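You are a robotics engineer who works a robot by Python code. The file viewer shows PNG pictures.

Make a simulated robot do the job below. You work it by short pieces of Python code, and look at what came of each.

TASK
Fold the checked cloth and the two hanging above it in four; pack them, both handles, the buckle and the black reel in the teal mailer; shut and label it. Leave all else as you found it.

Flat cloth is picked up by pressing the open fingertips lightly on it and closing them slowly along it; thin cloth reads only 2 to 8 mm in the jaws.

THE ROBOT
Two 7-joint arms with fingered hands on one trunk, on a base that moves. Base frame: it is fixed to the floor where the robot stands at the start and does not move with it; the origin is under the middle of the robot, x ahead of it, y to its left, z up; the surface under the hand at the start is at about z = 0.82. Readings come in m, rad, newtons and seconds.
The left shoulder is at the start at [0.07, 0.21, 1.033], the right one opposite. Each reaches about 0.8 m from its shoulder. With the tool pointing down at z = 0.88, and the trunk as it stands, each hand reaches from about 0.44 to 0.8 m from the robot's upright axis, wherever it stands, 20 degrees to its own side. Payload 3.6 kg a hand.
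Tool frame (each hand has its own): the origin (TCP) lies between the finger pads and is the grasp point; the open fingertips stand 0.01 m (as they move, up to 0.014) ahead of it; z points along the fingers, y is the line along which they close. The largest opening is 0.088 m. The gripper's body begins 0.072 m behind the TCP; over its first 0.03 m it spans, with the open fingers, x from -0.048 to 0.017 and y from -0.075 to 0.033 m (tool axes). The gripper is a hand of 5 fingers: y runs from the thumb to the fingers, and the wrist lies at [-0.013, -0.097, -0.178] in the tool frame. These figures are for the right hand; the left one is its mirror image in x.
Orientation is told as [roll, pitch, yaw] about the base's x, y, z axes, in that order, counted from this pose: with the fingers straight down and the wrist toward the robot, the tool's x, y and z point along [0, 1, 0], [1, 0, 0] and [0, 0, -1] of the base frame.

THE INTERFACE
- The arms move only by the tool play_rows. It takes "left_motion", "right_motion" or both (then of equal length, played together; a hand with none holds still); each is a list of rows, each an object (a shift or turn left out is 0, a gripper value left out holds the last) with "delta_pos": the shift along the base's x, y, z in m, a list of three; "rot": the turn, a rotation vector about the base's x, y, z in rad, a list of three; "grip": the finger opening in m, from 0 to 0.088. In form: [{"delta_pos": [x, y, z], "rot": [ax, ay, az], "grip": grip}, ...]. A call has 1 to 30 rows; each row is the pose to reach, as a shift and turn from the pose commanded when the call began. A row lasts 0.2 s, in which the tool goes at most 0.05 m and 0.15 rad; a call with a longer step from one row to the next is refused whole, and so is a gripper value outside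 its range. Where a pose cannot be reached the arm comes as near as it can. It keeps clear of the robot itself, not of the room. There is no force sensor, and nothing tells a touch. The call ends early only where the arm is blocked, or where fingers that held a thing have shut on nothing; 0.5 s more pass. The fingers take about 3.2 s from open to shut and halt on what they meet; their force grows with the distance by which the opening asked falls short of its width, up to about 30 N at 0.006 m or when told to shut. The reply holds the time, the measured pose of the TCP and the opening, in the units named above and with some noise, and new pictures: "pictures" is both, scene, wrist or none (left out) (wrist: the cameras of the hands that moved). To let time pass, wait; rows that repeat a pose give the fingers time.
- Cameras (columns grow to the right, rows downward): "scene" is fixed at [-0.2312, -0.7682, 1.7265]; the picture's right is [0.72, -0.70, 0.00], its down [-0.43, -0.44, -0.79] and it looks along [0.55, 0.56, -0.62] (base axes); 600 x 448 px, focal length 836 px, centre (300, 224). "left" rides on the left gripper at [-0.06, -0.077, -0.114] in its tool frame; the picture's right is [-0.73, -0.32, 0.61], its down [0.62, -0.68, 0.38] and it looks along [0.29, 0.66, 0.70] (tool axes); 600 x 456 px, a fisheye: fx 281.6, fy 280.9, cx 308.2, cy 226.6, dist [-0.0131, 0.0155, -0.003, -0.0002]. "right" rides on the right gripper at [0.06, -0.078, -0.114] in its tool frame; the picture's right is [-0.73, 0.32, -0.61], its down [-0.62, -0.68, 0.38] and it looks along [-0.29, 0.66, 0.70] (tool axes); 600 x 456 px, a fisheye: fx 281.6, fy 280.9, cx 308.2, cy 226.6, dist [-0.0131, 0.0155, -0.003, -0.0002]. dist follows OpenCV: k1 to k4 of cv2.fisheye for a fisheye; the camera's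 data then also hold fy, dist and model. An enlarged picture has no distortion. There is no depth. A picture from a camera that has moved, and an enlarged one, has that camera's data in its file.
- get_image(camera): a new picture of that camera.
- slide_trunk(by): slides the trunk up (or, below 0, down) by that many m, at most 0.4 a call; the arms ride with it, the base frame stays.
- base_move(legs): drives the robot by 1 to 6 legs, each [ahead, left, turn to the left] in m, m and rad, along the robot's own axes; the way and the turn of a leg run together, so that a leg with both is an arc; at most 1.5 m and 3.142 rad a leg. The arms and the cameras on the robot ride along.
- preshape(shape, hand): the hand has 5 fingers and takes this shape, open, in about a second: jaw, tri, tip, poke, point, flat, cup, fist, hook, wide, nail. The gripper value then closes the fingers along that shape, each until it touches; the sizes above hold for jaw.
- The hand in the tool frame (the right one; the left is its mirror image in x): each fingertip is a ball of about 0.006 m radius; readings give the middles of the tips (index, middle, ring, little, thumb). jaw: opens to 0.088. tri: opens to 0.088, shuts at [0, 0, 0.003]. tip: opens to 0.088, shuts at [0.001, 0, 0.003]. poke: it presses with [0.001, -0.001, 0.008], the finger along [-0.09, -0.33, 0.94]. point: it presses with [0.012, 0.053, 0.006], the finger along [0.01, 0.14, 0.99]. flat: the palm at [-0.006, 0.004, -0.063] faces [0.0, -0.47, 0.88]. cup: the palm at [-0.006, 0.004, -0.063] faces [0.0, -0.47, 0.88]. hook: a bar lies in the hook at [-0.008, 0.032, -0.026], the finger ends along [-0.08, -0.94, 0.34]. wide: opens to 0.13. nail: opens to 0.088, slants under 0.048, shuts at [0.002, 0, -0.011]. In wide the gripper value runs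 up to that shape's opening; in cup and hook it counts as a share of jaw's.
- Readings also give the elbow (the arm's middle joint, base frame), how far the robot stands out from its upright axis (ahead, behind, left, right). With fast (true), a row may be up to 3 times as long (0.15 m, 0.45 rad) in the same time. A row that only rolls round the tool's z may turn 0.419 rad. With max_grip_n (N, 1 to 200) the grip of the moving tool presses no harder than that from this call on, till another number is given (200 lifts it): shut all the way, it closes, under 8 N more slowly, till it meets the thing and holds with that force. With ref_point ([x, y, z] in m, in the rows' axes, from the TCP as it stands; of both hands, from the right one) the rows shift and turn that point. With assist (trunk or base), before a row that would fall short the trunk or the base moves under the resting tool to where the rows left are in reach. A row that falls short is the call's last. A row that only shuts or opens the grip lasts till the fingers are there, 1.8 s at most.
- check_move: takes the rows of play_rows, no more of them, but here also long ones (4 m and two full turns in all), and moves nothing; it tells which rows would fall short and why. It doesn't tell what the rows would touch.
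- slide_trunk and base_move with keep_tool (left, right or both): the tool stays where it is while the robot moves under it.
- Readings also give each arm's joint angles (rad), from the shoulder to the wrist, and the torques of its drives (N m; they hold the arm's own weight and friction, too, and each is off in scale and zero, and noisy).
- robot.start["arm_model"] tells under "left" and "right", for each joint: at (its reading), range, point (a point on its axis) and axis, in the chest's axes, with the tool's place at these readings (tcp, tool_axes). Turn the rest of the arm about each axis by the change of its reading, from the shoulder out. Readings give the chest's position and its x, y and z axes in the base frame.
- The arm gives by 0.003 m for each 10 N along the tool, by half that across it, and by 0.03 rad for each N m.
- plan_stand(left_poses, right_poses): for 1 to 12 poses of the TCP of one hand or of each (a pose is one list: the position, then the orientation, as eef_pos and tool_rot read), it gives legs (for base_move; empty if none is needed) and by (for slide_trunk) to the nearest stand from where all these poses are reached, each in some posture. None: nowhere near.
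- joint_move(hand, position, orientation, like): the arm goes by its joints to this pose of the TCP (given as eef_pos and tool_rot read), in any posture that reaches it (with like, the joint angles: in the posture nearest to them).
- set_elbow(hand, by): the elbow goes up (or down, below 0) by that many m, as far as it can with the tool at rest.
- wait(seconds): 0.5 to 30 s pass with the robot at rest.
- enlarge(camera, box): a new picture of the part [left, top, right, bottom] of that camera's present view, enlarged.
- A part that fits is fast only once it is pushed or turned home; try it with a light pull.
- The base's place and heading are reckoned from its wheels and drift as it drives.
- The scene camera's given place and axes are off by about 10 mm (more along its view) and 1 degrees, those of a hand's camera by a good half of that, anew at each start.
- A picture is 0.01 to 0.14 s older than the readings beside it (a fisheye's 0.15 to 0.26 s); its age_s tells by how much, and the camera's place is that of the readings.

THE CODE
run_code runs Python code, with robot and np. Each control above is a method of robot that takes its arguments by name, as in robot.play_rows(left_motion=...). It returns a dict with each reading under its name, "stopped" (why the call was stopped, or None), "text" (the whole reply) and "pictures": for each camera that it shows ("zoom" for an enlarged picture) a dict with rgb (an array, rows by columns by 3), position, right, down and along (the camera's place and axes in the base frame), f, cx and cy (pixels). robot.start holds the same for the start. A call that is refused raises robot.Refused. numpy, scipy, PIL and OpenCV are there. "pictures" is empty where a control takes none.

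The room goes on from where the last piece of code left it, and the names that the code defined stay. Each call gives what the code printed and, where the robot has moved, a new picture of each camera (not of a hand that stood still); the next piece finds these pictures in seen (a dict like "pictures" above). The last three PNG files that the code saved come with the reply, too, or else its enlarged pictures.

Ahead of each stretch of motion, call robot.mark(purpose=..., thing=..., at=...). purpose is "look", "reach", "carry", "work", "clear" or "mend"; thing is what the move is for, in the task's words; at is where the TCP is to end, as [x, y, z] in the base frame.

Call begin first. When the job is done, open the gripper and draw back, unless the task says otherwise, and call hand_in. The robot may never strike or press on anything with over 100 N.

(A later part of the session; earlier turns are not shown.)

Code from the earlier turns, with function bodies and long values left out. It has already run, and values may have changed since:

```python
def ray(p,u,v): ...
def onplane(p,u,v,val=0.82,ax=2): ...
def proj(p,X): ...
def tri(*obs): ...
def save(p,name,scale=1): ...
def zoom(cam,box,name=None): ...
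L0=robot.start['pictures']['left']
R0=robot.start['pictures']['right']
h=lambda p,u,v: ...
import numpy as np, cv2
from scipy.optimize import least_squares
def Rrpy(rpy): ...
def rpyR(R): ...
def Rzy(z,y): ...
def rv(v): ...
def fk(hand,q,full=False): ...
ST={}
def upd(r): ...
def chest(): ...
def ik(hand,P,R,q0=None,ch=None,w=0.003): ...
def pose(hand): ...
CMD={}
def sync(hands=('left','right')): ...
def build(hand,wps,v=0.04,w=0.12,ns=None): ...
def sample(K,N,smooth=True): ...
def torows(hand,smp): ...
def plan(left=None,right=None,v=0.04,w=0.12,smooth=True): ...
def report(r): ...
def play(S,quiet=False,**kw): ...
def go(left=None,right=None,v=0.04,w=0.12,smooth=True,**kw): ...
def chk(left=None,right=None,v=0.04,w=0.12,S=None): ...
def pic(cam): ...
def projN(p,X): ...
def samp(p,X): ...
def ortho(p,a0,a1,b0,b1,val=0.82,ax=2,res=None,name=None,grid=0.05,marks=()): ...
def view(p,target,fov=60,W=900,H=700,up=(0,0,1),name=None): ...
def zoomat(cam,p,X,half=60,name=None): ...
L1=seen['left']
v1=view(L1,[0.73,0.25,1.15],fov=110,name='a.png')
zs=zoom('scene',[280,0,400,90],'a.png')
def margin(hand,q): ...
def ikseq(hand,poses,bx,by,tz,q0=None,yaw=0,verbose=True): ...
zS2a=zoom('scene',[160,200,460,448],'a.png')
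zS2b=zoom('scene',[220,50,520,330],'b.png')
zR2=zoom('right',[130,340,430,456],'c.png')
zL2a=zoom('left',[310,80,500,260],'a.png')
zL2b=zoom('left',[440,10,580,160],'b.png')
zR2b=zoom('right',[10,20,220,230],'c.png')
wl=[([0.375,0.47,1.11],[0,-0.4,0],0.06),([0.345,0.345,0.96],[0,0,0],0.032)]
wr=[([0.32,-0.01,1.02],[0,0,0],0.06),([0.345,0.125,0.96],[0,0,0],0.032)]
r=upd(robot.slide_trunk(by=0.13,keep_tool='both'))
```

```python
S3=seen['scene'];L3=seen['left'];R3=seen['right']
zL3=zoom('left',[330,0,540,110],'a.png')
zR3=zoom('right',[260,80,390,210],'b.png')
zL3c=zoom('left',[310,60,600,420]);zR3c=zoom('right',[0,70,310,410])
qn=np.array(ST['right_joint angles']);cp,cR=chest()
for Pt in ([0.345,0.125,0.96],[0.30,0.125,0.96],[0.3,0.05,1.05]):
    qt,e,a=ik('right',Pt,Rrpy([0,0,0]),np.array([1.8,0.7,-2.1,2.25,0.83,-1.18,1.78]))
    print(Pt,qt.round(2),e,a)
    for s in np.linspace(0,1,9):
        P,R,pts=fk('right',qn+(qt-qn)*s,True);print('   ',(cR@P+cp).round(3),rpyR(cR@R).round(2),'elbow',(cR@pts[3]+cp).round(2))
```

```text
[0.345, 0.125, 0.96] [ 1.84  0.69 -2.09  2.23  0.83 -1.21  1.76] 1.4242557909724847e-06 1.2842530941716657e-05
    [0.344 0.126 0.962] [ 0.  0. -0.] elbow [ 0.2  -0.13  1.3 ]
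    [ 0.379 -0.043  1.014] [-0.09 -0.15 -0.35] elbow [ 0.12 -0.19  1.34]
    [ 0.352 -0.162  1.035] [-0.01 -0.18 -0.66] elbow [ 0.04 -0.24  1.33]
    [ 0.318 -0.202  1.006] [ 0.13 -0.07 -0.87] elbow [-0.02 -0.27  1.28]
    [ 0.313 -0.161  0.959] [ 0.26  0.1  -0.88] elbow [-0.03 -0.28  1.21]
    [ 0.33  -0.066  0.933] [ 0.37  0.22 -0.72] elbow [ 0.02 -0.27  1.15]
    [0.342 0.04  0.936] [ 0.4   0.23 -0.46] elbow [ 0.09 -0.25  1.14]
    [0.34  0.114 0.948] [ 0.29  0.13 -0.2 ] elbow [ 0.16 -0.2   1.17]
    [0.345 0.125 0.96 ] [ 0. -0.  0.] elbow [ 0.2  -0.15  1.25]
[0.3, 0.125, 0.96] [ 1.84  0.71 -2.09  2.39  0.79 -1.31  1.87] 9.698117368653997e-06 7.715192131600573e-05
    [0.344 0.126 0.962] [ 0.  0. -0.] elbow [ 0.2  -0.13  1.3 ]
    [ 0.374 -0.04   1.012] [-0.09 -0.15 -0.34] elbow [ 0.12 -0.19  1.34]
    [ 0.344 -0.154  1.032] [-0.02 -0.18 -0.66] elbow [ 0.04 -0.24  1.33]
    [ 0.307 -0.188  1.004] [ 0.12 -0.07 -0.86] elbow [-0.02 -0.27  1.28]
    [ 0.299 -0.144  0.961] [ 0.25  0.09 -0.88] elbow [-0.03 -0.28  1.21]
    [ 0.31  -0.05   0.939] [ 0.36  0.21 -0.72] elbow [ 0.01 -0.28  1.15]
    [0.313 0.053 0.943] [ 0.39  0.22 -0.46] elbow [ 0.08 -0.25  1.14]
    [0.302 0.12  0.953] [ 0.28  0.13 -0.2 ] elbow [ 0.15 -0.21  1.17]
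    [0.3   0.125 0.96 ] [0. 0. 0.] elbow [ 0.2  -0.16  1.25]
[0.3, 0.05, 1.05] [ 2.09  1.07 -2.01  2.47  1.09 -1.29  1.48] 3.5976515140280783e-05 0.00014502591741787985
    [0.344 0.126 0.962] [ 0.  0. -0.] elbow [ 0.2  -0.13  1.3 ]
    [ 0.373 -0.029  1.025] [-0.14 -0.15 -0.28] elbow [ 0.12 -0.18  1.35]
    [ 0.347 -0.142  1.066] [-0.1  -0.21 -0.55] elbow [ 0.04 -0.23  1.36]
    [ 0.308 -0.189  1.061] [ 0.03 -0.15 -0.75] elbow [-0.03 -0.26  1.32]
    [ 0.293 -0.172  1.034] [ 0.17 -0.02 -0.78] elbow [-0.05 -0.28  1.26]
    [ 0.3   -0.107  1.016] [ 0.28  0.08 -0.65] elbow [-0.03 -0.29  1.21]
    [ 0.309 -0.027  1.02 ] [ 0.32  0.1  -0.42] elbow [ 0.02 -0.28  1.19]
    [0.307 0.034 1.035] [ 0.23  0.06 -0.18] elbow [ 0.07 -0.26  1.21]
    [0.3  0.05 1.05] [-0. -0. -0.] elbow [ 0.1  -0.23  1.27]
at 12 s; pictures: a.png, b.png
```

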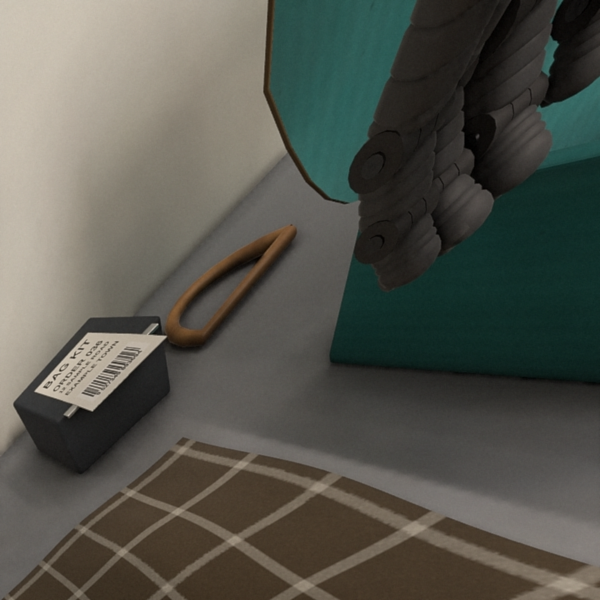

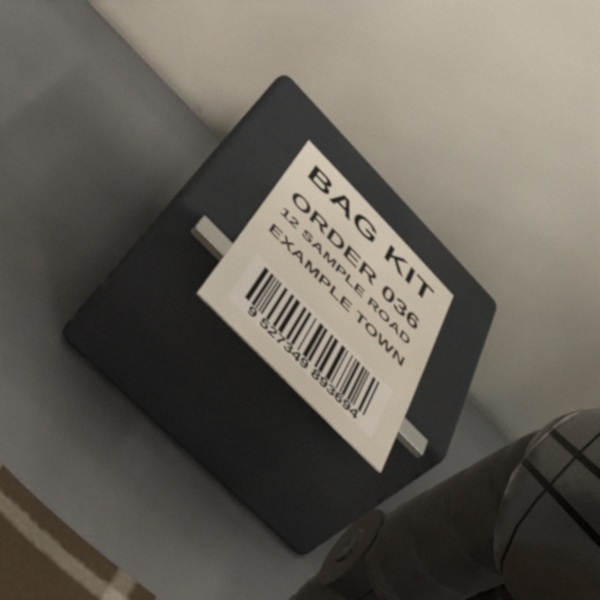

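```python
chk(right=[([0.29,0.13,0.83],[0,0,0]),([0.39,0.13,0.93],[0,0,0]),([0.49,0.13,0.84],[0,0,0])])
robot.mark(purpose='reach',thing='the checked cloth',at=[0.29,0.13,0.83])
r=upd(robot.slide_trunk(by=0.055));sync();report(r);print(ST['chest position'])
qt,e,a=ik('right',[0.31,0.125,1.0],Rrpy([0,0,0]),np.array([1.6,0.7,-2.0,2.25,0.7,-1.18,1.78]));print(qt,e,a)
try:
    r=upd(robot.joint_move(hand='right',position=[0.31,0.125,1.0],orientation=[0,0,0],like=[float(x) for x in qt]));sync();report(r)
except robot.Refused as ex: print('refused',ex)
```

```text
12 rows; right hand would fall short: row 1, 2, 3, 4, 5, 6, 7, 8, 9, 10, 11, 12 (row 1: joint 1, 2 at its end (1 is at the shoulder); short by 0.023 m and 0.0 rad; another posture of the arm reaches the last pose; with assist the robot looks for a place from which the rows are in reach)
right fingertips at the last pose, as now bent (base frame): [[0.511, 0.135, 0.839], [0.511, 0.121, 0.839], [0.511, 0.107, 0.842], [0.513, 0.095, 0.852], [0.467, 0.13, 0.84]]
t=13.8 stopped=None
 left p=[0.348  0.3458 1.0149] rpy=[ 0.002 -0.002 -0.004] w=0.0312 err=[0. 0. 0.] q=[ 1.89  0.7  -2.14  2.24  0.83 -1.18  1.78]
 right p=[0.346  0.1252 1.0154] rpy=[ 0.002  0.005 -0.002] w=0.0321 err=[0. 0. 0.] q=[-1.13  2.56  0.86  2.23  0.86 -1.08  1.9 ]
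[-0.1148, 0.232, 1.2535]
[ 1.6939  0.7359 -1.9995  2.3463  0.7249 -1.3506  1.7968] 8.001568208713215e-06 4.742909558455954e-05
t=18.8 stopped=None
 left p=[0.3472 0.3458 1.0157] rpy=[ 0.002 -0.002 -0.004] w=0.0312 err=[0. 0. 0.] q=[ 1.89  0.7  -2.15  2.24  0.83 -1.18  1.78]
 right p=[0.3097 0.1251 0.9999] rpy=[0.003 0.002 0.   ] w=0.0321 err=[0. 0. 0.] q=[ 1.71  0.73 -2.02  2.35  0.73 -1.34  1.82]
at 19 s; pictures: scene, right, left
```

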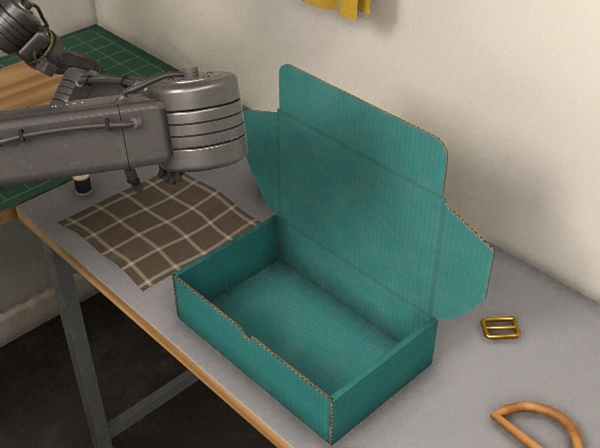

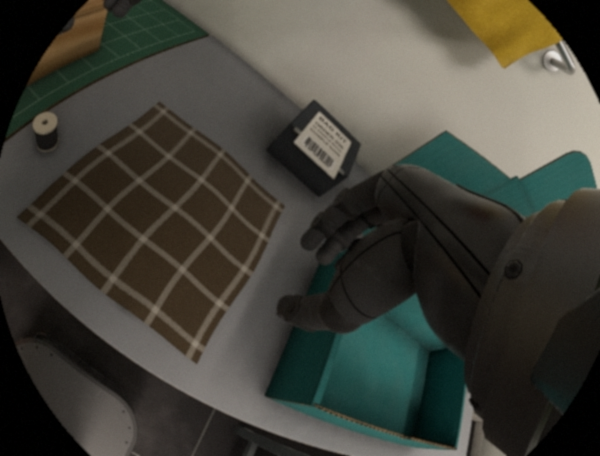

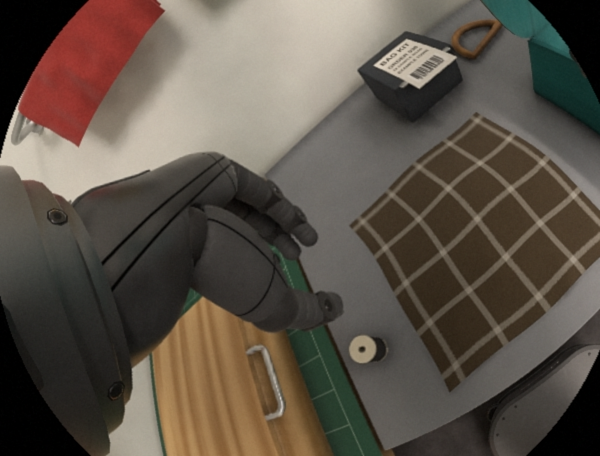

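```python
S4=seen['scene'];L4=seen['left'];R4=seen['right']
zL4c=zoom('left',[340,90,600,400]);zR4c=zoom('right',[10,90,300,380])
zLf=zoom('left',[260,200,380,340],'b.png');zRf=zoom('right',[250,200,370,340],'c.png')
from scipy.ndimage import gaussian_filter, maximum_filter
def crossings(p,init,res=0.0005):
    a0,a1,b0,b1=0.24,0.56,0.07,0.39
    im=ortho(p,a0,a1,b0,b1,val=0.823,res=res,grid=0).astype(float).mean(2)
    T=np.zeros((61,61));T[25:36,:]+=1;T[:,25:36]+=1;T=np.minimum(T,1.4);T=gaussian_filter(T,2)
    sc=cv2.matchTemplate(np.pad(im,30,mode='edge').astype(np.float32),T.astype(np.float32),cv2.TM_CCOEFF_NORMED)
    out={}
    for k,(x,y) in init.items():
        r,c=int((a1-x)/res),int((b1-y)/res);w=36
        r0,c0=max(r-w,0),max(c-w,0);sub=sc[r0:r+w,c0:c+w];i,j=np.unravel_index(sub.argmax(),sub.shape)
        if sub.max()>0.72: out[k]=(np.array([a1-(r0+i)*res,b1-(c0+j)*res,0.823]),sub.max())
    return out,im
init={(i,j):(0.283+0.0545*i,0.117+0.0545*j) for i in range(5) for j in range(5)}
views=dict(L0=(L0,'left',0),L3=(L3,'left',1),L4=(L4,'left',1),zL4=(zL4c,'left',1),zL3=(zL3c,'left',1),R2=(zR2b,'right',1),R3=(R3,'right',1),R4=(R4,'right',1),zR4=(zR4c,'right',1),S4=(S4,'scene',1))
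OBS=[];tiles=[]
for n,(p,c,b) in views.items():
    ini=init if c!='scene' else {k:(x+0.014,y+0.004) for k,(x,y) in init.items()}
    o,im=crossings(p,ini);print(n,len(o))
    t=cv2.cvtColor(im.astype(np.uint8),cv2.COLOR_GRAY2RGB)
    for k,(X,s) in o.items():
        OBS.append((n,k,ray(p,*proj(p,X))));cv2.circle(t,(int((0.39-X[1])/0.0005),int((0.56-X[0])/0.0005)),6,(255,0,0),2)
    tiles.append(cv2.resize(t,(320,320)))
save(np.vstack([np.hstack(tiles[:5]),np.hstack(tiles[5:])]),'a.png')
```

```text
L0 14
L3 25
L4 24
zL4 25
zL3 24
R2 22
R3 25
R4 25
zR4 24
S4 24
at 19 s; pictures: b.png, c.png, a.png
```

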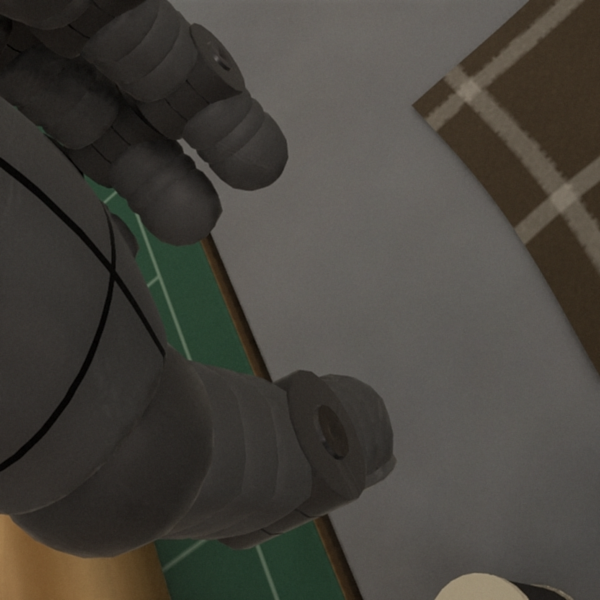

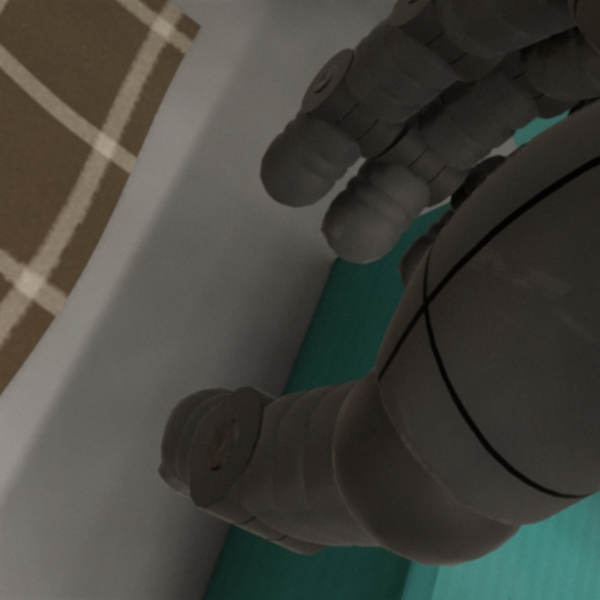

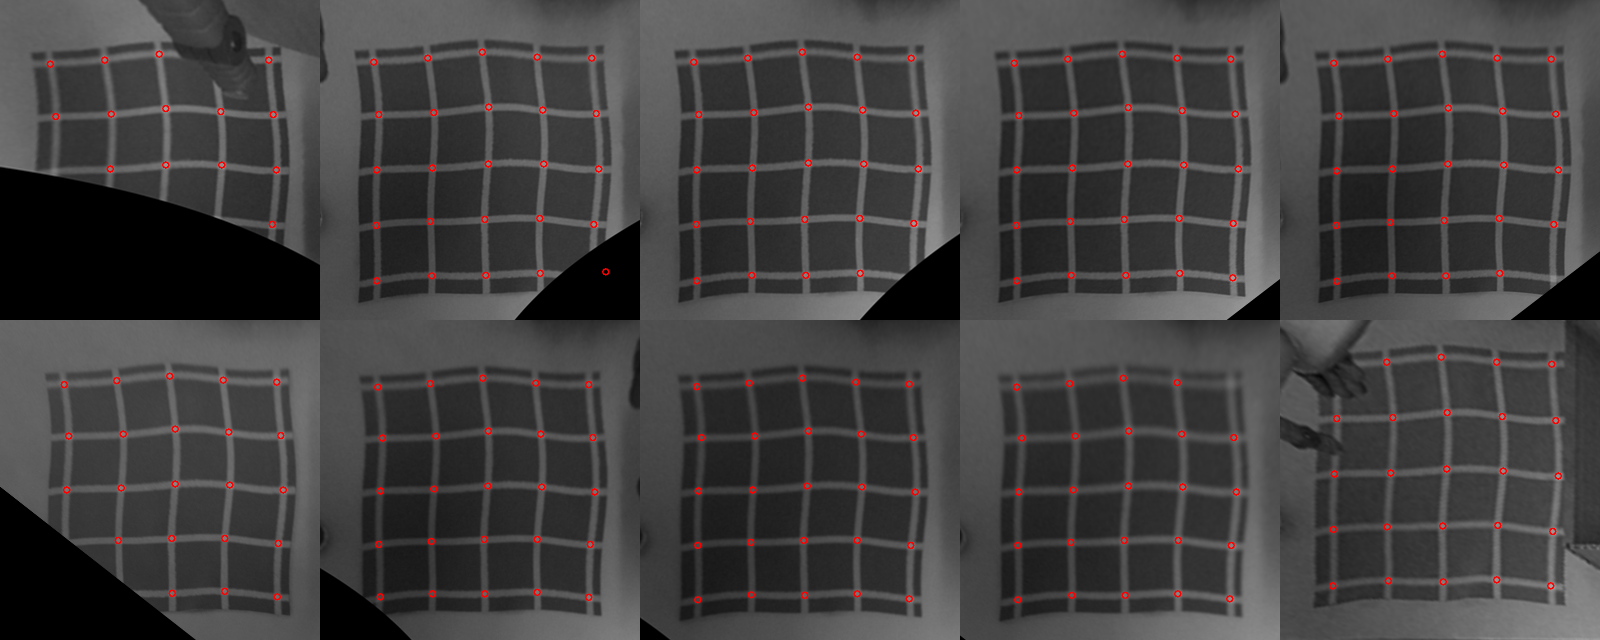

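```python
def tipsW(hand):
    P,R=pose(hand);return np.array(ST[hand+'_fingertips'])@R.T+P
for hnd,z in(('left',zLf),('right',zRf)):
    print(hnd,z['f'],[proj(z,t).round(0) for t in tipsW(hnd)])
V={n:(p,c,b) for n,(p,c,b) in views.items()}
OB=[o for o in OBS if not(o[0]=='L3' and o[1]==(0,0))]
def addobs(name,p,c,b,key,u,v):
    V[name]=(p,c,b);OB.append((name,key,ray(p,u,v)))
for key,o in dict(redBR=[('v1',v1,'left',0,391,341),('zL2a',zL2a,'left',1,494,304)],redBL=[('v1',v1,'left',0,185,345),('zL2a',zL2a,'left',1,189,535),('L4',L4,'left',1,80.5,146.5),('L3',L3,'left',1,50,129.5)],
   yBR=[('v1',v1,'left',0,628,335),('zL2b',zL2b,'left',1,408,402),('zs',zs,'scene',1,382,97)],
   flapL=[('zS2b',zS2b,'scene',1,97,96),('R2',zR2b,'right',1,473,212),('R3',R3,'right',1,491,124),('R4',R4,'right',1,446,131.5)],
   foldL=[('L0',L0,'left',0,283,163),('R2',zR2b,'right',1,586,261),('zS2b',zS2b,'scene',1,152,94)],
   hingeL=[('L0',L0,'left',0,431,291),('R2',zR2b,'right',1,484,460)],
   FRtop=[('R0',R0,'right',0,80,375),('zR2',zR2,'right',1,420,206),('zS2a',zS2a,'scene',1,339,361)],
   labFL=[('zR3',zR3,'right',1,196,293),('zL3l',zL3,'left',1,94,411)],labFR=[('zR3',zR3,'right',1,383,472),('zL3l',zL3,'left',1,167,336)],
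   labBL=[('zR3',zR3,'right',1,309,140),('zL3l',zL3,'left',1,35,389)],labBR=[('zR3',zR3,'right',1,454,293),('zL3l',zL3,'left',1,90,332)]).items():
    for n,p,c,b,u,v in o: addobs(n,p,c,b,key,u,v)
keys=sorted({o[1] for o in OB},key=str)
def camax(p): return np.array([p['right'],p['down'],p['along']]).T
def corr(p,c6):
    A=camax(p);return np.array(p['position'])+A@c6[:3],A@rv(c6[3:])@A.T
X0=np.array([tri(*[(V[n][0],*proj(V[n][0],V[n][0]['position']+d)) for n,k,d in OB if k==key])[0] for key in keys])
ci=dict(left=0,right=1,scene=2);vn=[n for n in V if V[n][1]!='scene']
def axes_for(n):
    return {'v1':L1}.get(n,V[n][0])
TIP=[('left',zLf,tipsW('left')[0],250,153),('left',zLf,tipsW('left')[1],180,205),('right',zRf,tipsW('right')[0],299,170),('right',zRf,tipsW('right')[1],362,224)]
def res(x,wt=1):
    C=x[:18].reshape(3,6);B=x[18:21];X=x[21:].reshape(-1,3);out=[]
    cc={}
    for n,(p,c,b) in V.items():
        o,R=corr(axes_for(n),C[ci[c]])
        if b==0: Rb=rv([0,0,B[2]]);o=Rb@o+[B[0],B[1],0];R=Rb@R
        cc[n]=(o,R)
    for n,k,d in OB:
        o,R=cc[n];e=X[keys.index(k)]-o;e/=np.linalg.norm(e);out.append(np.cross(e,R@d)/(0.0025 if V[n][1]!='scene' else 0.001))
    for c,p,T,u,v in TIP:
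        o,R=corr(p,C[ci[c]]);e=T-o;e/=np.linalg.norm(e);out.append(np.cross(e,R@ray(p,u,v))/0.006*wt)
    out+= [C[:2,:3].ravel()/0.004,C[:2,3:].ravel()/0.007,C[2,:3]/0.008,C[2,3:]/0.012,B/[0.003,0.003,0.004]]
    return np.concatenate(out)
sol=least_squares(res,np.r_[np.zeros(21),X0.ravel()],loss='soft_l1')
C=sol.x[:18].reshape(3,6);print(C,sol.x[18:21]);X=sol.x[21:].reshape(-1,3)
print('rms',np.sqrt((res(sol.x)**2).mean()),res(sol.x)[3*len(OB):3*len(OB)+12])
for k,x in zip(keys,X): print(k,x)
```

```text
left 1120.1 [array([233., 189.]), array([169., 245.]), array([ 87., 289.]), array([-23., 308.]), array([326., 479.])]
right 1126.9 [array([291., 189.]), array([363., 240.]), array([438., 298.]), array([542., 320.]), array([205., 482.])]
[[-0.002   0.0061 -0.0004 -0.0012  0.0044 -0.0009]
 [ 0.0009  0.0018 -0.0083  0.0069 -0.0038 -0.0057]
 [ 0.0006  0.0036  0.0032 -0.0016 -0.0117 -0.0125]] [ 0.0013 -0.002  -0.0017]
rms 0.32462780940903785 [-0.4941  1.5957  0.2515 -0.1247  0.5251  0.1778 -0.5718 -2.0902  0.4412 -0.2042 -0.9898  0.3773]
(0, 0) [0.2772 0.1204 0.8202]
(0, 1) [0.2819 0.1738 0.8208]
(0, 2) [0.2798 0.2281 0.8197]
(0, 3) [0.2796 0.2823 0.8197]
(0, 4) [0.2744 0.3378 0.8189]
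(1, 0) [0.3314 0.1196 0.8207]
(1, 1) [0.3367 0.1742 0.8206]
(1, 2) [0.3359 0.2294 0.8197]
(1, 3) [0.3337 0.2837 0.8201]
(1, 4) [0.3303 0.3382 0.8198]
(2, 0) [0.3862 0.1152 0.821 ]
(2, 1) [0.3912 0.1701 0.8206]
(2, 2) [0.3917 0.2261 0.8206]
(2, 3) [0.3875 0.2817 0.8202]
(2, 4) [0.3853 0.3375 0.8204]
(3, 0) [0.4418 0.1181 0.8213]
(3, 1) [0.4451 0.1714 0.8209]
(3, 2) [0.4478 0.2259 0.821 ]
(3, 3) [0.4426 0.2801 0.8204]
(3, 4) [0.4399 0.3353 0.821 ]
(4, 0) [0.4969 0.1227 0.8213]
(4, 1) [0.4981 0.1771 0.8215]
(4, 2) [0.5023 0.2321 0.8213]
(4, 3) [0.4971 0.2862 0.8209]
(4, 4) [0.4927 0.3401 0.8213]
FRtop [ 0.2662 -0.3034  0.9105]
flapL [0.4637 0.0896 1.0745]
foldL [0.4633 0.0107 1.1097]
hingeL [0.466  0.0157 0.9115]
labBL [0.6474 0.1674 0.9001]
labBR [0.6455 0.0939 0.9004]
labFL [0.5372 0.1666 0.8965]
labFR [0.5421 0.0896 0.895 ]
redBL [0.6593 0.5494 1.1639]
redBR [0.6581 0.3197 1.1678]
yBR [0.6599 0.0456 1.1743]
at 19 s; pictures: none, as the robot has not moved
```

```python
sol=least_squares(lambda x:res(x,1.6),sol.x,loss='soft_l1');C=sol.x[:18].reshape(3,6);print(C);X=sol.x[21:].reshape(-1,3)
print(np.array([x for k,x in zip(keys,X) if isinstance(k,tuple)])[:,2].reshape(5,5))
CAL={c:C[i].copy() for c,i in ci.items()}
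def fix(p,cam):
    if p.get('fixed'): return p
    o,R=corr(p,CAL[cam]);q=dict(p);q['position']=o
    for k in('right','down','along'): q[k]=R@np.array(p[k])
    q['fixed']=True;q['cam']=cam;return q
def pic(cam): return fix(robot.get_image(camera=cam)['pictures'][cam],cam)
def zoom(cam,box,name=None):
    p=fix(robot.enlarge(camera=cam,box=[int(b) for b in box])['pictures']['zoom'],cam)
    if name: save(p,name)
    return p
def sn(cam): return fix(seen[cam],cam)
ortho(fix(zL4c,'left'),0.24,0.54,0.08,0.38,val=0.821,name='a.png',grid=0.02);ortho(fix(zR4c,'right'),0.24,0.54,0.08,0.38,val=0.821,name='b.png',grid=0.02);ortho(fix(L4,'left'),0.2,0.8,-0.15,0.55,val=0.821,name='c.png');
```

```text
[[-0.0021  0.006  -0.0004 -0.0014  0.0049 -0.0006]
 [ 0.0006  0.0022 -0.0083  0.0077 -0.0032 -0.0053]
 [ 0.0005  0.0039  0.0032 -0.0014 -0.0117 -0.0127]]
[[0.8201 0.8208 0.8196 0.8194 0.8186]
 [0.8207 0.8205 0.8196 0.8199 0.8195]
 [0.821  0.8206 0.8206 0.8201 0.8203]
 [0.8213 0.8209 0.821  0.8204 0.8209]
 [0.8212 0.8215 0.8213 0.8209 0.8213]]
at 19 s; pictures: a.png, b.png, c.png
```

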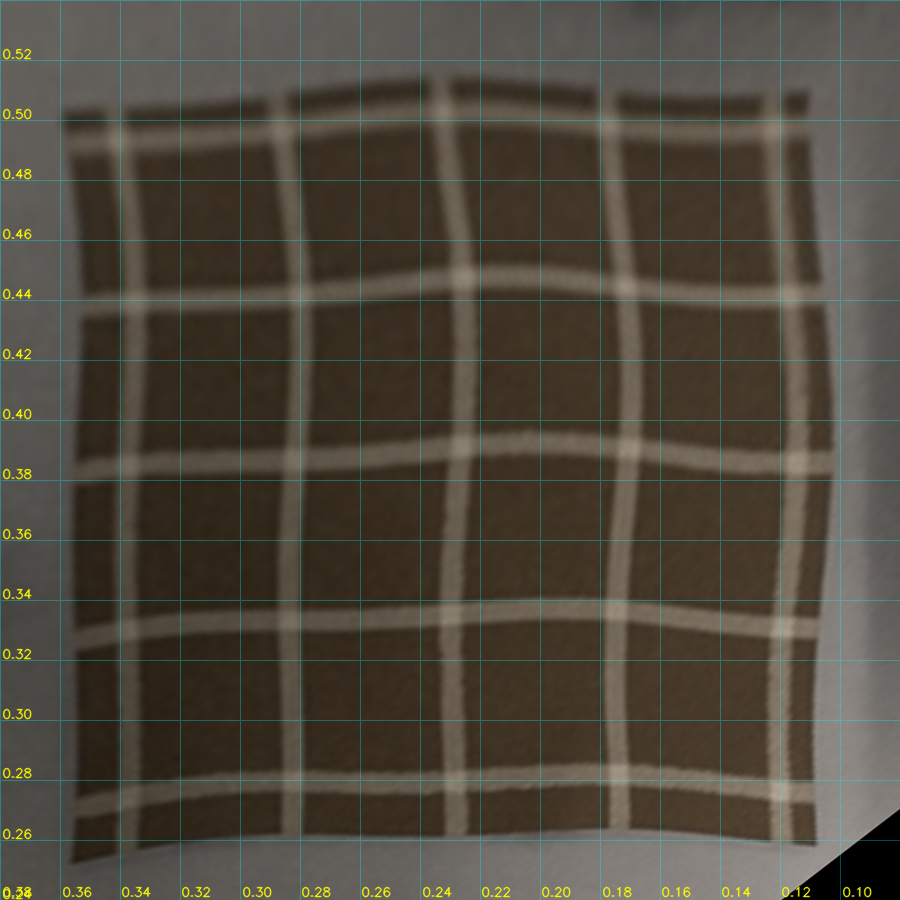

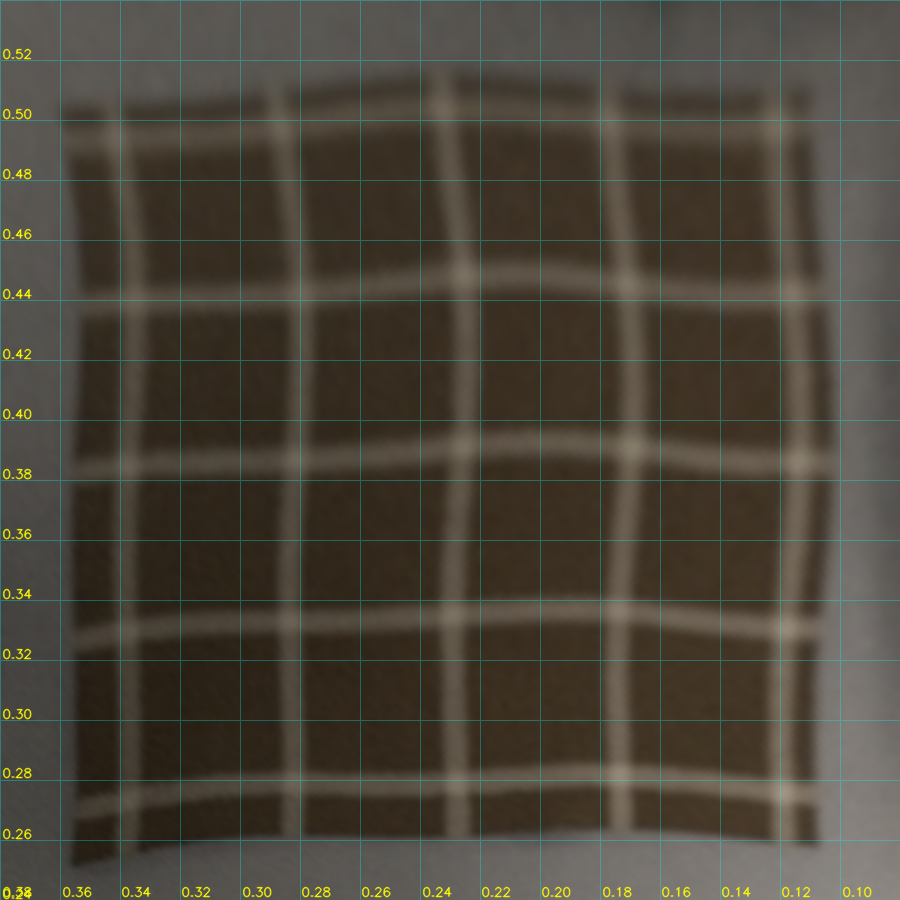

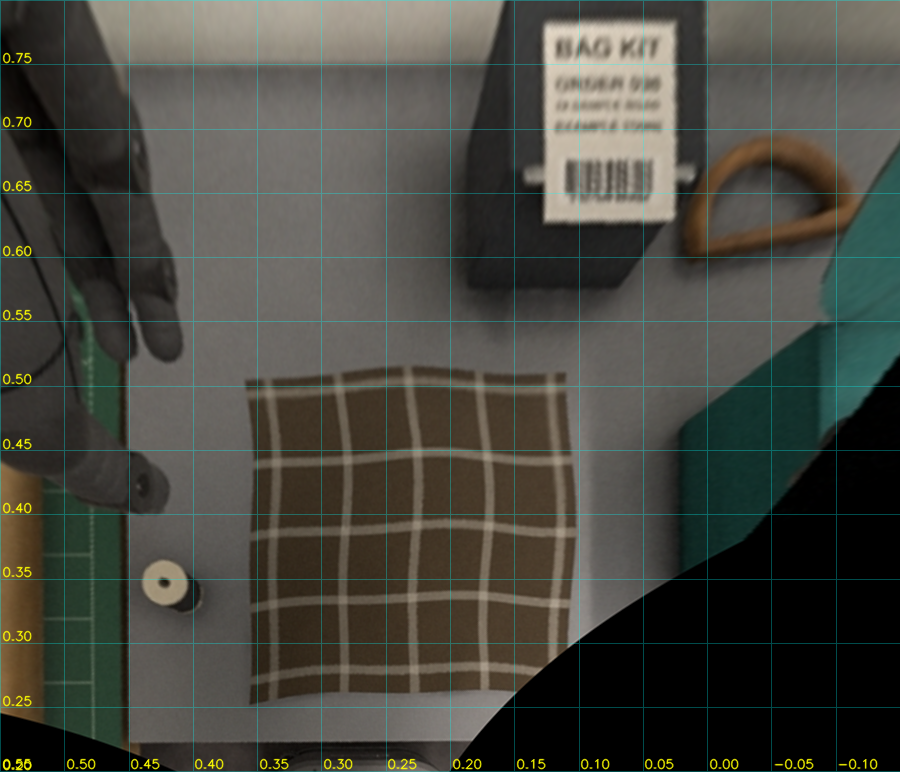

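```python
Z0=[0,0,0]
wl=[([0.292,0.332,0.87],Z0,0.032),([0.2865,0.332,0.8335],Z0,0.032,3)]
wr=[([0.290,0.132,0.87],Z0,0.032),([0.2865,0.132,0.8335],Z0,0.032,3)]
chk(left=wl+[([0.38,0.332,0.93],Z0),([0.47,0.332,0.84],Z0)],right=wr+[([0.38,0.132,0.93],Z0),([0.47,0.132,0.84],Z0)])
```

```text
15 rows; every row is in reach
left fingertips at the last pose, as now bent (base frame): [[0.491, 0.326, 0.837], [0.49, 0.34, 0.836], [0.491, 0.354, 0.84], [0.492, 0.366, 0.85], [0.447, 0.331, 0.837]]
right fingertips at the last pose, as now bent (base frame): [[0.492, 0.137, 0.837], [0.492, 0.123, 0.837], [0.492, 0.109, 0.84], [0.494, 0.097, 0.85], [0.448, 0.132, 0.838]]
at 19 s; pictures: scene
```

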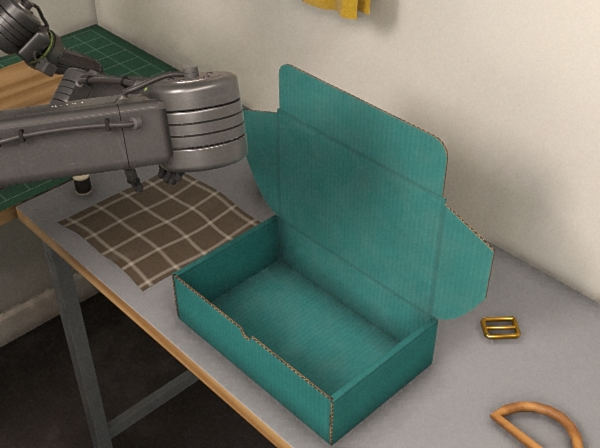

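```python
def feel(hands=('left','right')):
    for h_ in hands:
        print(h_,'cmd',CMD[h_][0],'err',(pose(h_)[0]-CMD[h_][0]).round(4),'w',ST[h_+'_width'],'tq',ST[h_+'_joint torques']);print('    tips',np.array(ST[h_+'_fingertips'])[[0,1,4]].tolist(),'lowest',(tipsW(h_)[:,2]-0.006).round(4))
def force(hand,tq0):
    q=np.array(ST[hand+'_joint angles']);P,_=fk(hand,q);J=np.array([(fk(hand,q+1e-4*np.eye(7)[i])[0]-P)/1e-4 for i in range(7)])
    return chest()[1]@np.linalg.lstsq(J,np.array(ST[hand+'_joint torques'])-tq0,rcond=None)[0]
robot.mark(purpose='reach',thing='the checked cloth',at=[0.2865,0.332,0.829])
r=go(left=wl,right=wr);feel()
T0={h_:np.array(ST[h_+'_joint torques']) for h_ in CMD}
r=go(left=[([0.2865,0.332,0.8285],Z0,None,2)],right=[([0.2865,0.132,0.8285],Z0,None,2)],quiet=True);feel()
print([force(h_,T0[h_]) for h_ in CMD])
zoom('left',[250,190,400,340],'a.png');zoom('right',[220,190,370,340],'b.png');zoom('scene',[40,160,240,310],'c.png');
```

```text
t=21.5 stopped=None
 left p=[0.2855 0.3315 0.8341] rpy=[-0.005  0.003  0.005] w=0.0312 err=[-0.001  -0.0005  0.0006] q=[ 1.39  0.54 -2.29  2.09  0.28 -1.25  2.12]
 right p=[0.2866 0.1322 0.8333] rpy=[-0.005 -0.002  0.   ] w=0.0321 err=[ 0.0001  0.0002 -0.0002] q=[ 1.34  0.56 -2.23  2.08  0.27 -1.27  2.05]
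left cmd [0.2865 0.332  0.8335] err [-0.001  -0.0005  0.0006] w 0.0312 tq [13.42, 2.66, 3.11, 4.73, -0.42, -0.24, 0.42]
    tips [[-0.0046, 0.0215, 0.0026], [0.009, 0.0218, 0.0034], [-0.0007, -0.0226, 0.0027]] lowest [0.8255 0.8246 0.8279 0.8379 0.8255]
right cmd [0.2865 0.132  0.8335] err [ 0.0001  0.0002 -0.0002] w 0.0321 tq [10.98, -0.21, 4.67, 1.96, -0.41, -0.23, 0.09]
    tips [[0.005, 0.0221, 0.0032], [-0.009, 0.0232, 0.0028], [0.0002, -0.0222, 0.0022]] lowest [0.8241 0.8246 0.8273 0.8367 0.8251]
left cmd [0.2865 0.332  0.8285] err [-0.0011 -0.0011  0.0023] w 0.0315 tq [10.89, 1.66, 1.93, 4.51, 0.04, 0.2, 0.51]
    tips [[-0.0052, 0.0215, 0.0035], [0.0091, 0.0221, 0.0031], [-0.0007, -0.0226, 0.0027]] lowest [0.8213 0.8216 0.8246 0.8347 0.8221]
right cmd [0.2865 0.132  0.8285] err [-0.0002  0.      0.0019] w 0.0323 tq [9.48, 0.86, 3.29, 1.96, -0.11, -0.12, 0.0]
    tips [[0.005, 0.0221, 0.0032], [-0.009, 0.0232, 0.0028], [-0.0001, -0.0224, 0.0023]] lowest [0.8213 0.8217 0.8244 0.8339 0.822 ]
[array([ 0.344 , -2.6059, -7.9589]), array([-1.6786, -2.1353, -1.9216])]
at 22 s; pictures: scene, right, left, a.png, b.png, c.png
```

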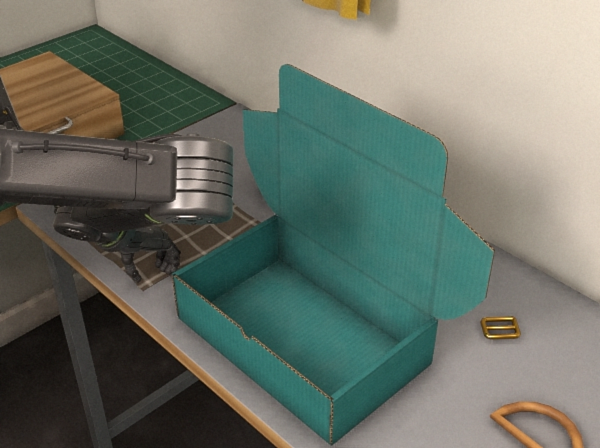

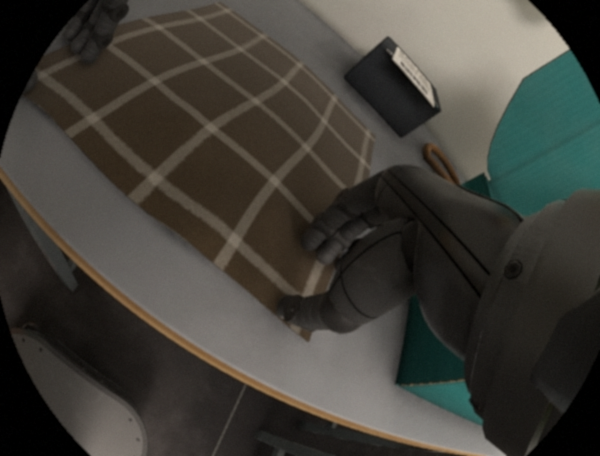

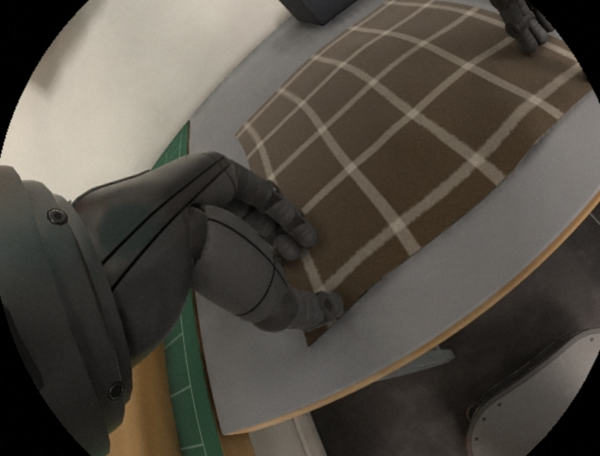

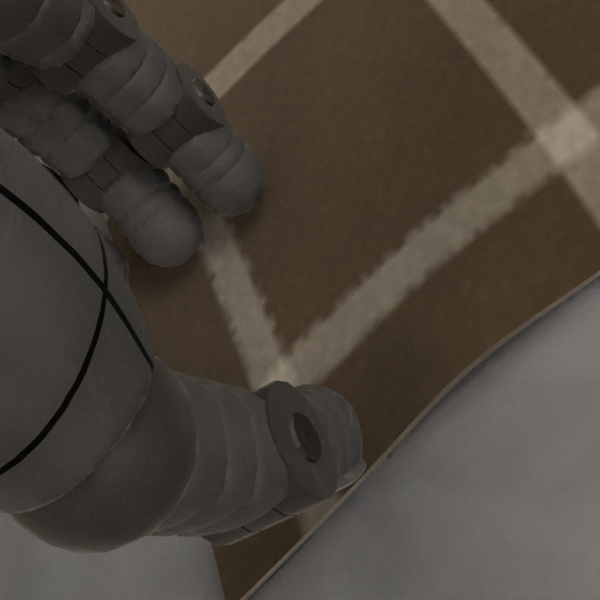

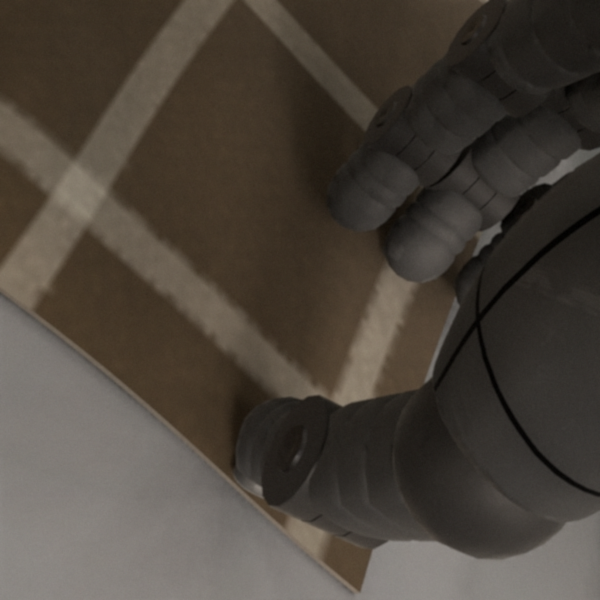

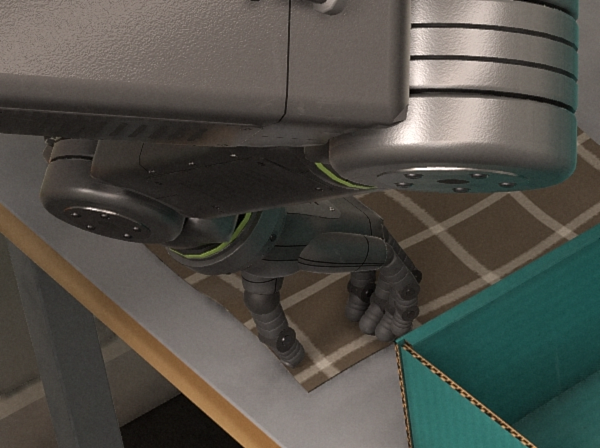

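```python
robot.mark(purpose='work',thing='the checked cloth',at=[0.294,0.332,0.829])
O=[0,-0.02,0]
r=go(left=[([0.2865,0.332,0.8285],O,0.032,1),([0.294,0.332,0.8285],O,0.0,8),(None,None,0.0,2)],right=[([0.2865,0.132,0.8285],O,0.032,1),([0.294,0.132,0.8285],O,0.0,8),(None,None,0.0,2)],quiet=True);feel()
zoom('left',[250,190,400,340],'a.png');zoom('right',[220,190,370,340],'b.png');zoom('scene',[90,210,210,300],'c.png');
```

```text
left cmd [0.294  0.332  0.8285] err [-0.0012 -0.0012  0.0019] w 0.0 tq [10.76, 2.46, 2.15, 4.05, -0.1, -0.05, 0.42]
    tips [[-0.0071, 0.0015, 0.0024], [0.0078, -0.0005, 0.0028], [-0.0003, 0.0028, 0.0021]] lowest [0.822  0.8216 0.8241 0.8348 0.8224]
right cmd [0.294  0.132  0.8285] err [ 0.0001 -0.0002  0.0018] w 0.004 tq [9.84, -0.01, 3.44, 2.22, -0.11, 0.09, 0.09]
    tips [[0.0068, 0.0058, 0.0023], [-0.0073, 0.0111, 0.0046], [-0.0024, 0.0051, -0.0036]] lowest [0.8221 0.82   0.8238 0.8344 0.828 ]
at 28 s; pictures: scene, right, left, a.png, b.png, c.png
```

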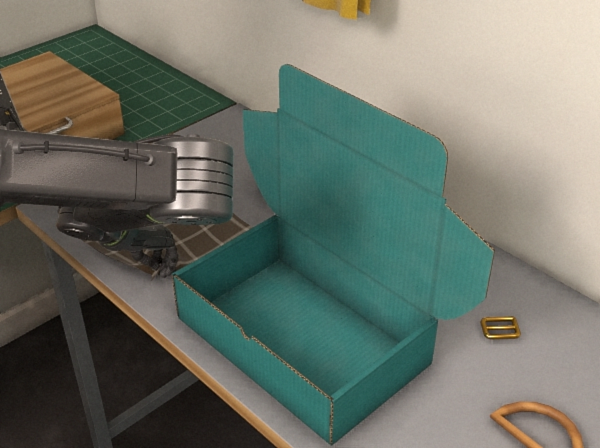

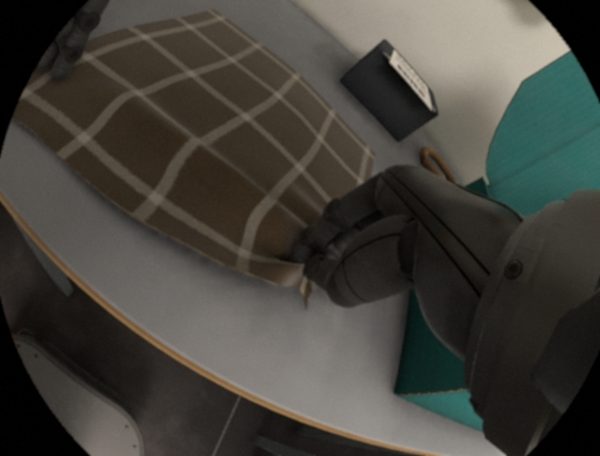

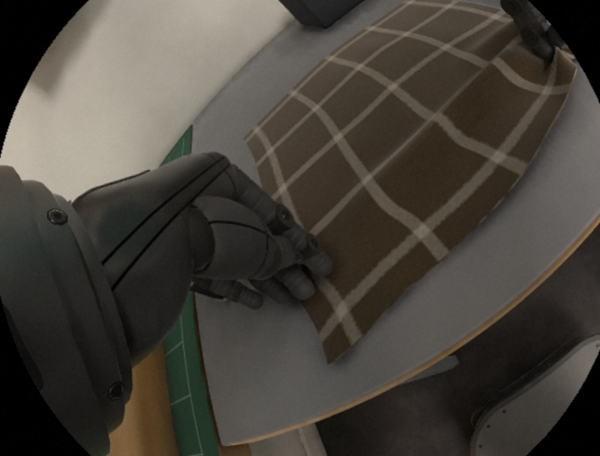

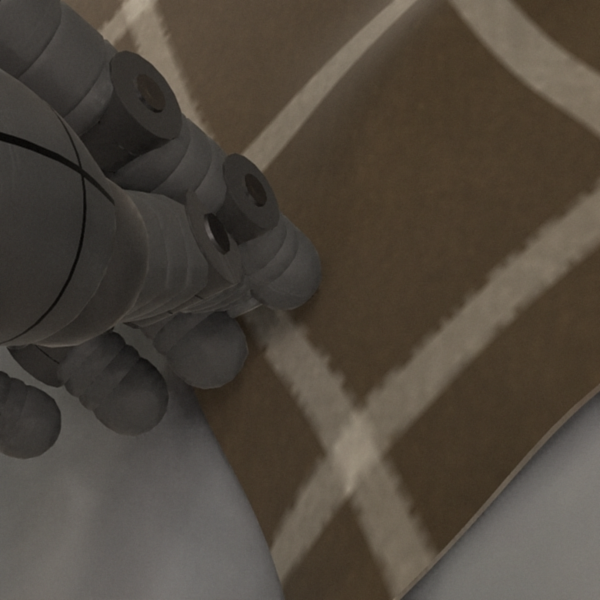

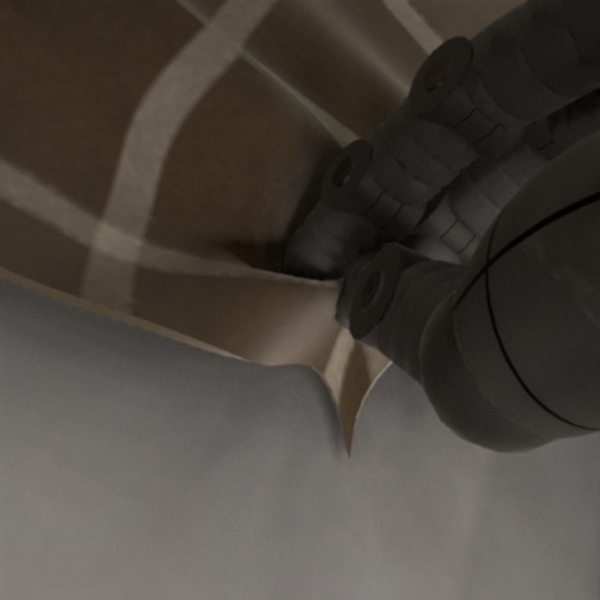

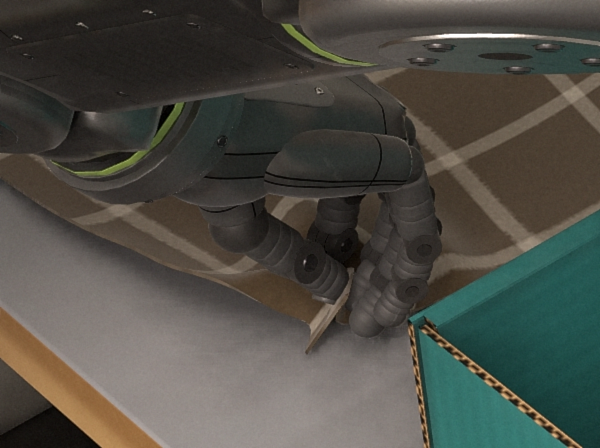

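```python
ortho(sn('left'),0.2,0.55,0.05,0.42,val=0.821,name='a.png',grid=0.02);ortho(sn('right'),0.2,0.55,0.05,0.42,val=0.821,name='b.png',grid=0.02)
zoom('left',[470,0,600,110],'c.png');
```

```text
at 30 s; pictures: a.png, b.png, c.png
```

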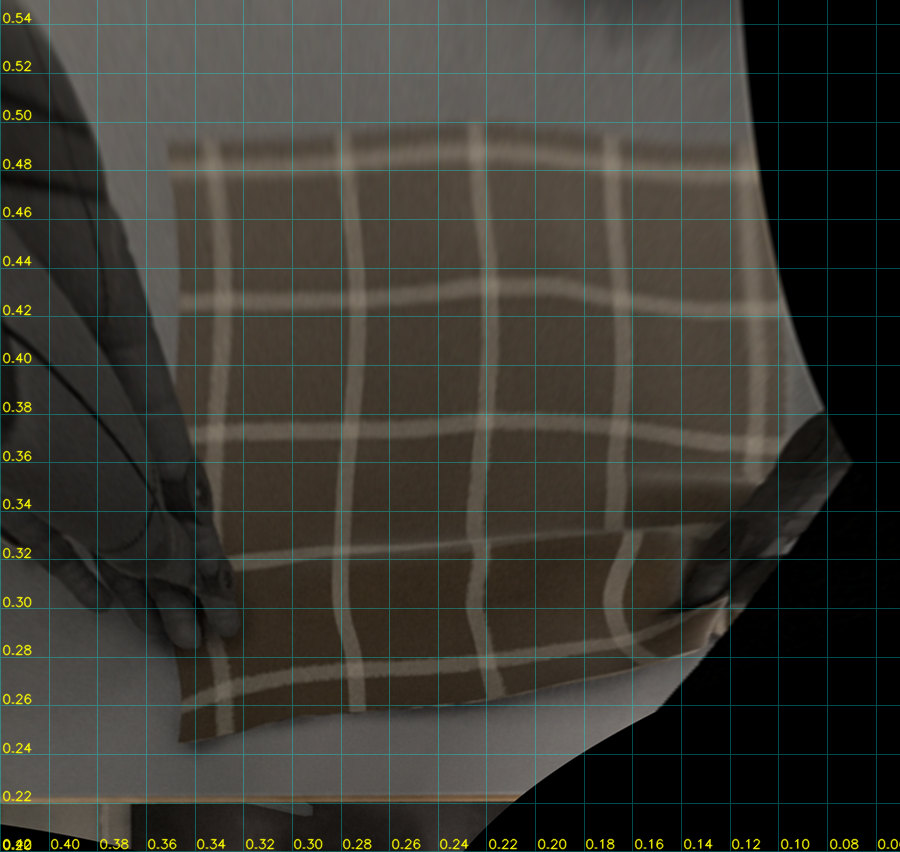

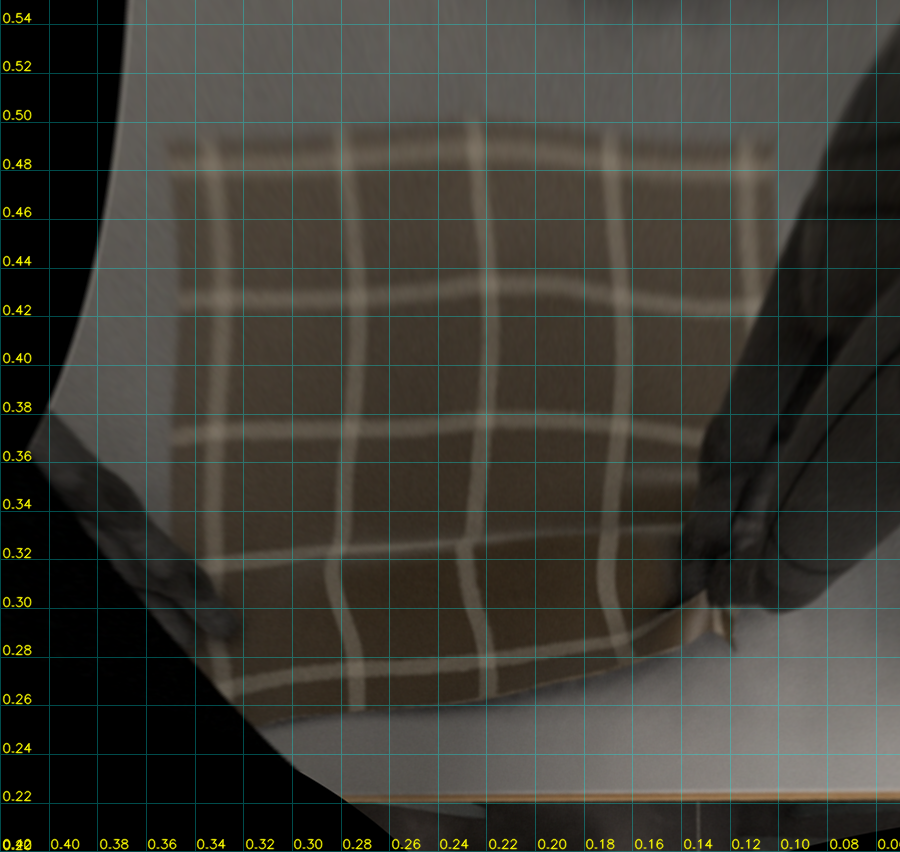

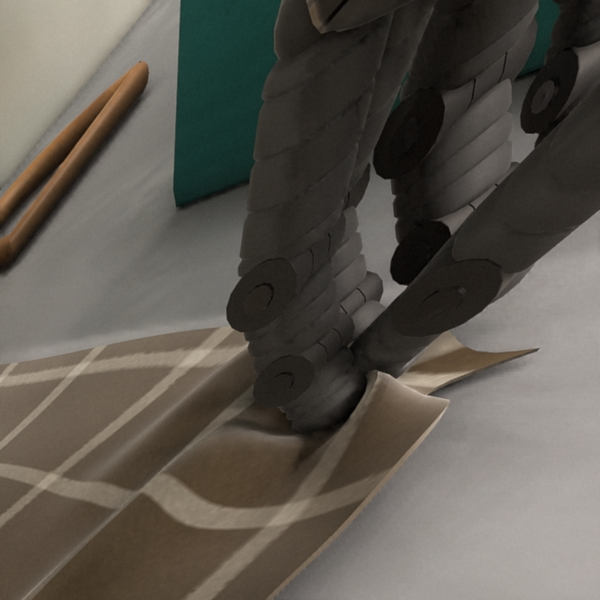

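```python
robot.mark(purpose='mend',thing='the checked cloth',at=[0.281,0.326,0.827])
O=[0,-0.03,0]
r=go(left=[([0.293,0.331,0.842],O,0.004,2),([0.283,0.327,0.843],O,0.038,7),([0.281,0.326,0.836],O,0.038,2),([0.281,0.326,0.8265],O,0.038,2)],quiet=True);feel(['left']);print(ST['left_tool_rot'])
zoom('left',[250,190,400,340],'a.png');zoom('right',[10,0,140,110],'b.png');
```

```text
left cmd [0.281  0.326  0.8265] err [-0.0017 -0.0012  0.0042] w 0.0397 tq [9.62, 2.85, 1.12, 2.84, 0.21, 0.13, 0.36]
    tips [[-0.0056, 0.0248, 0.0033], [0.0096, 0.0243, 0.0031], [0.0022, -0.026, 0.0021]] lowest [0.822  0.8222 0.8252 0.8353 0.822 ]
[-0.002, -0.024, 0.004]
at 34 s; pictures: scene, left, a.png, b.png
```

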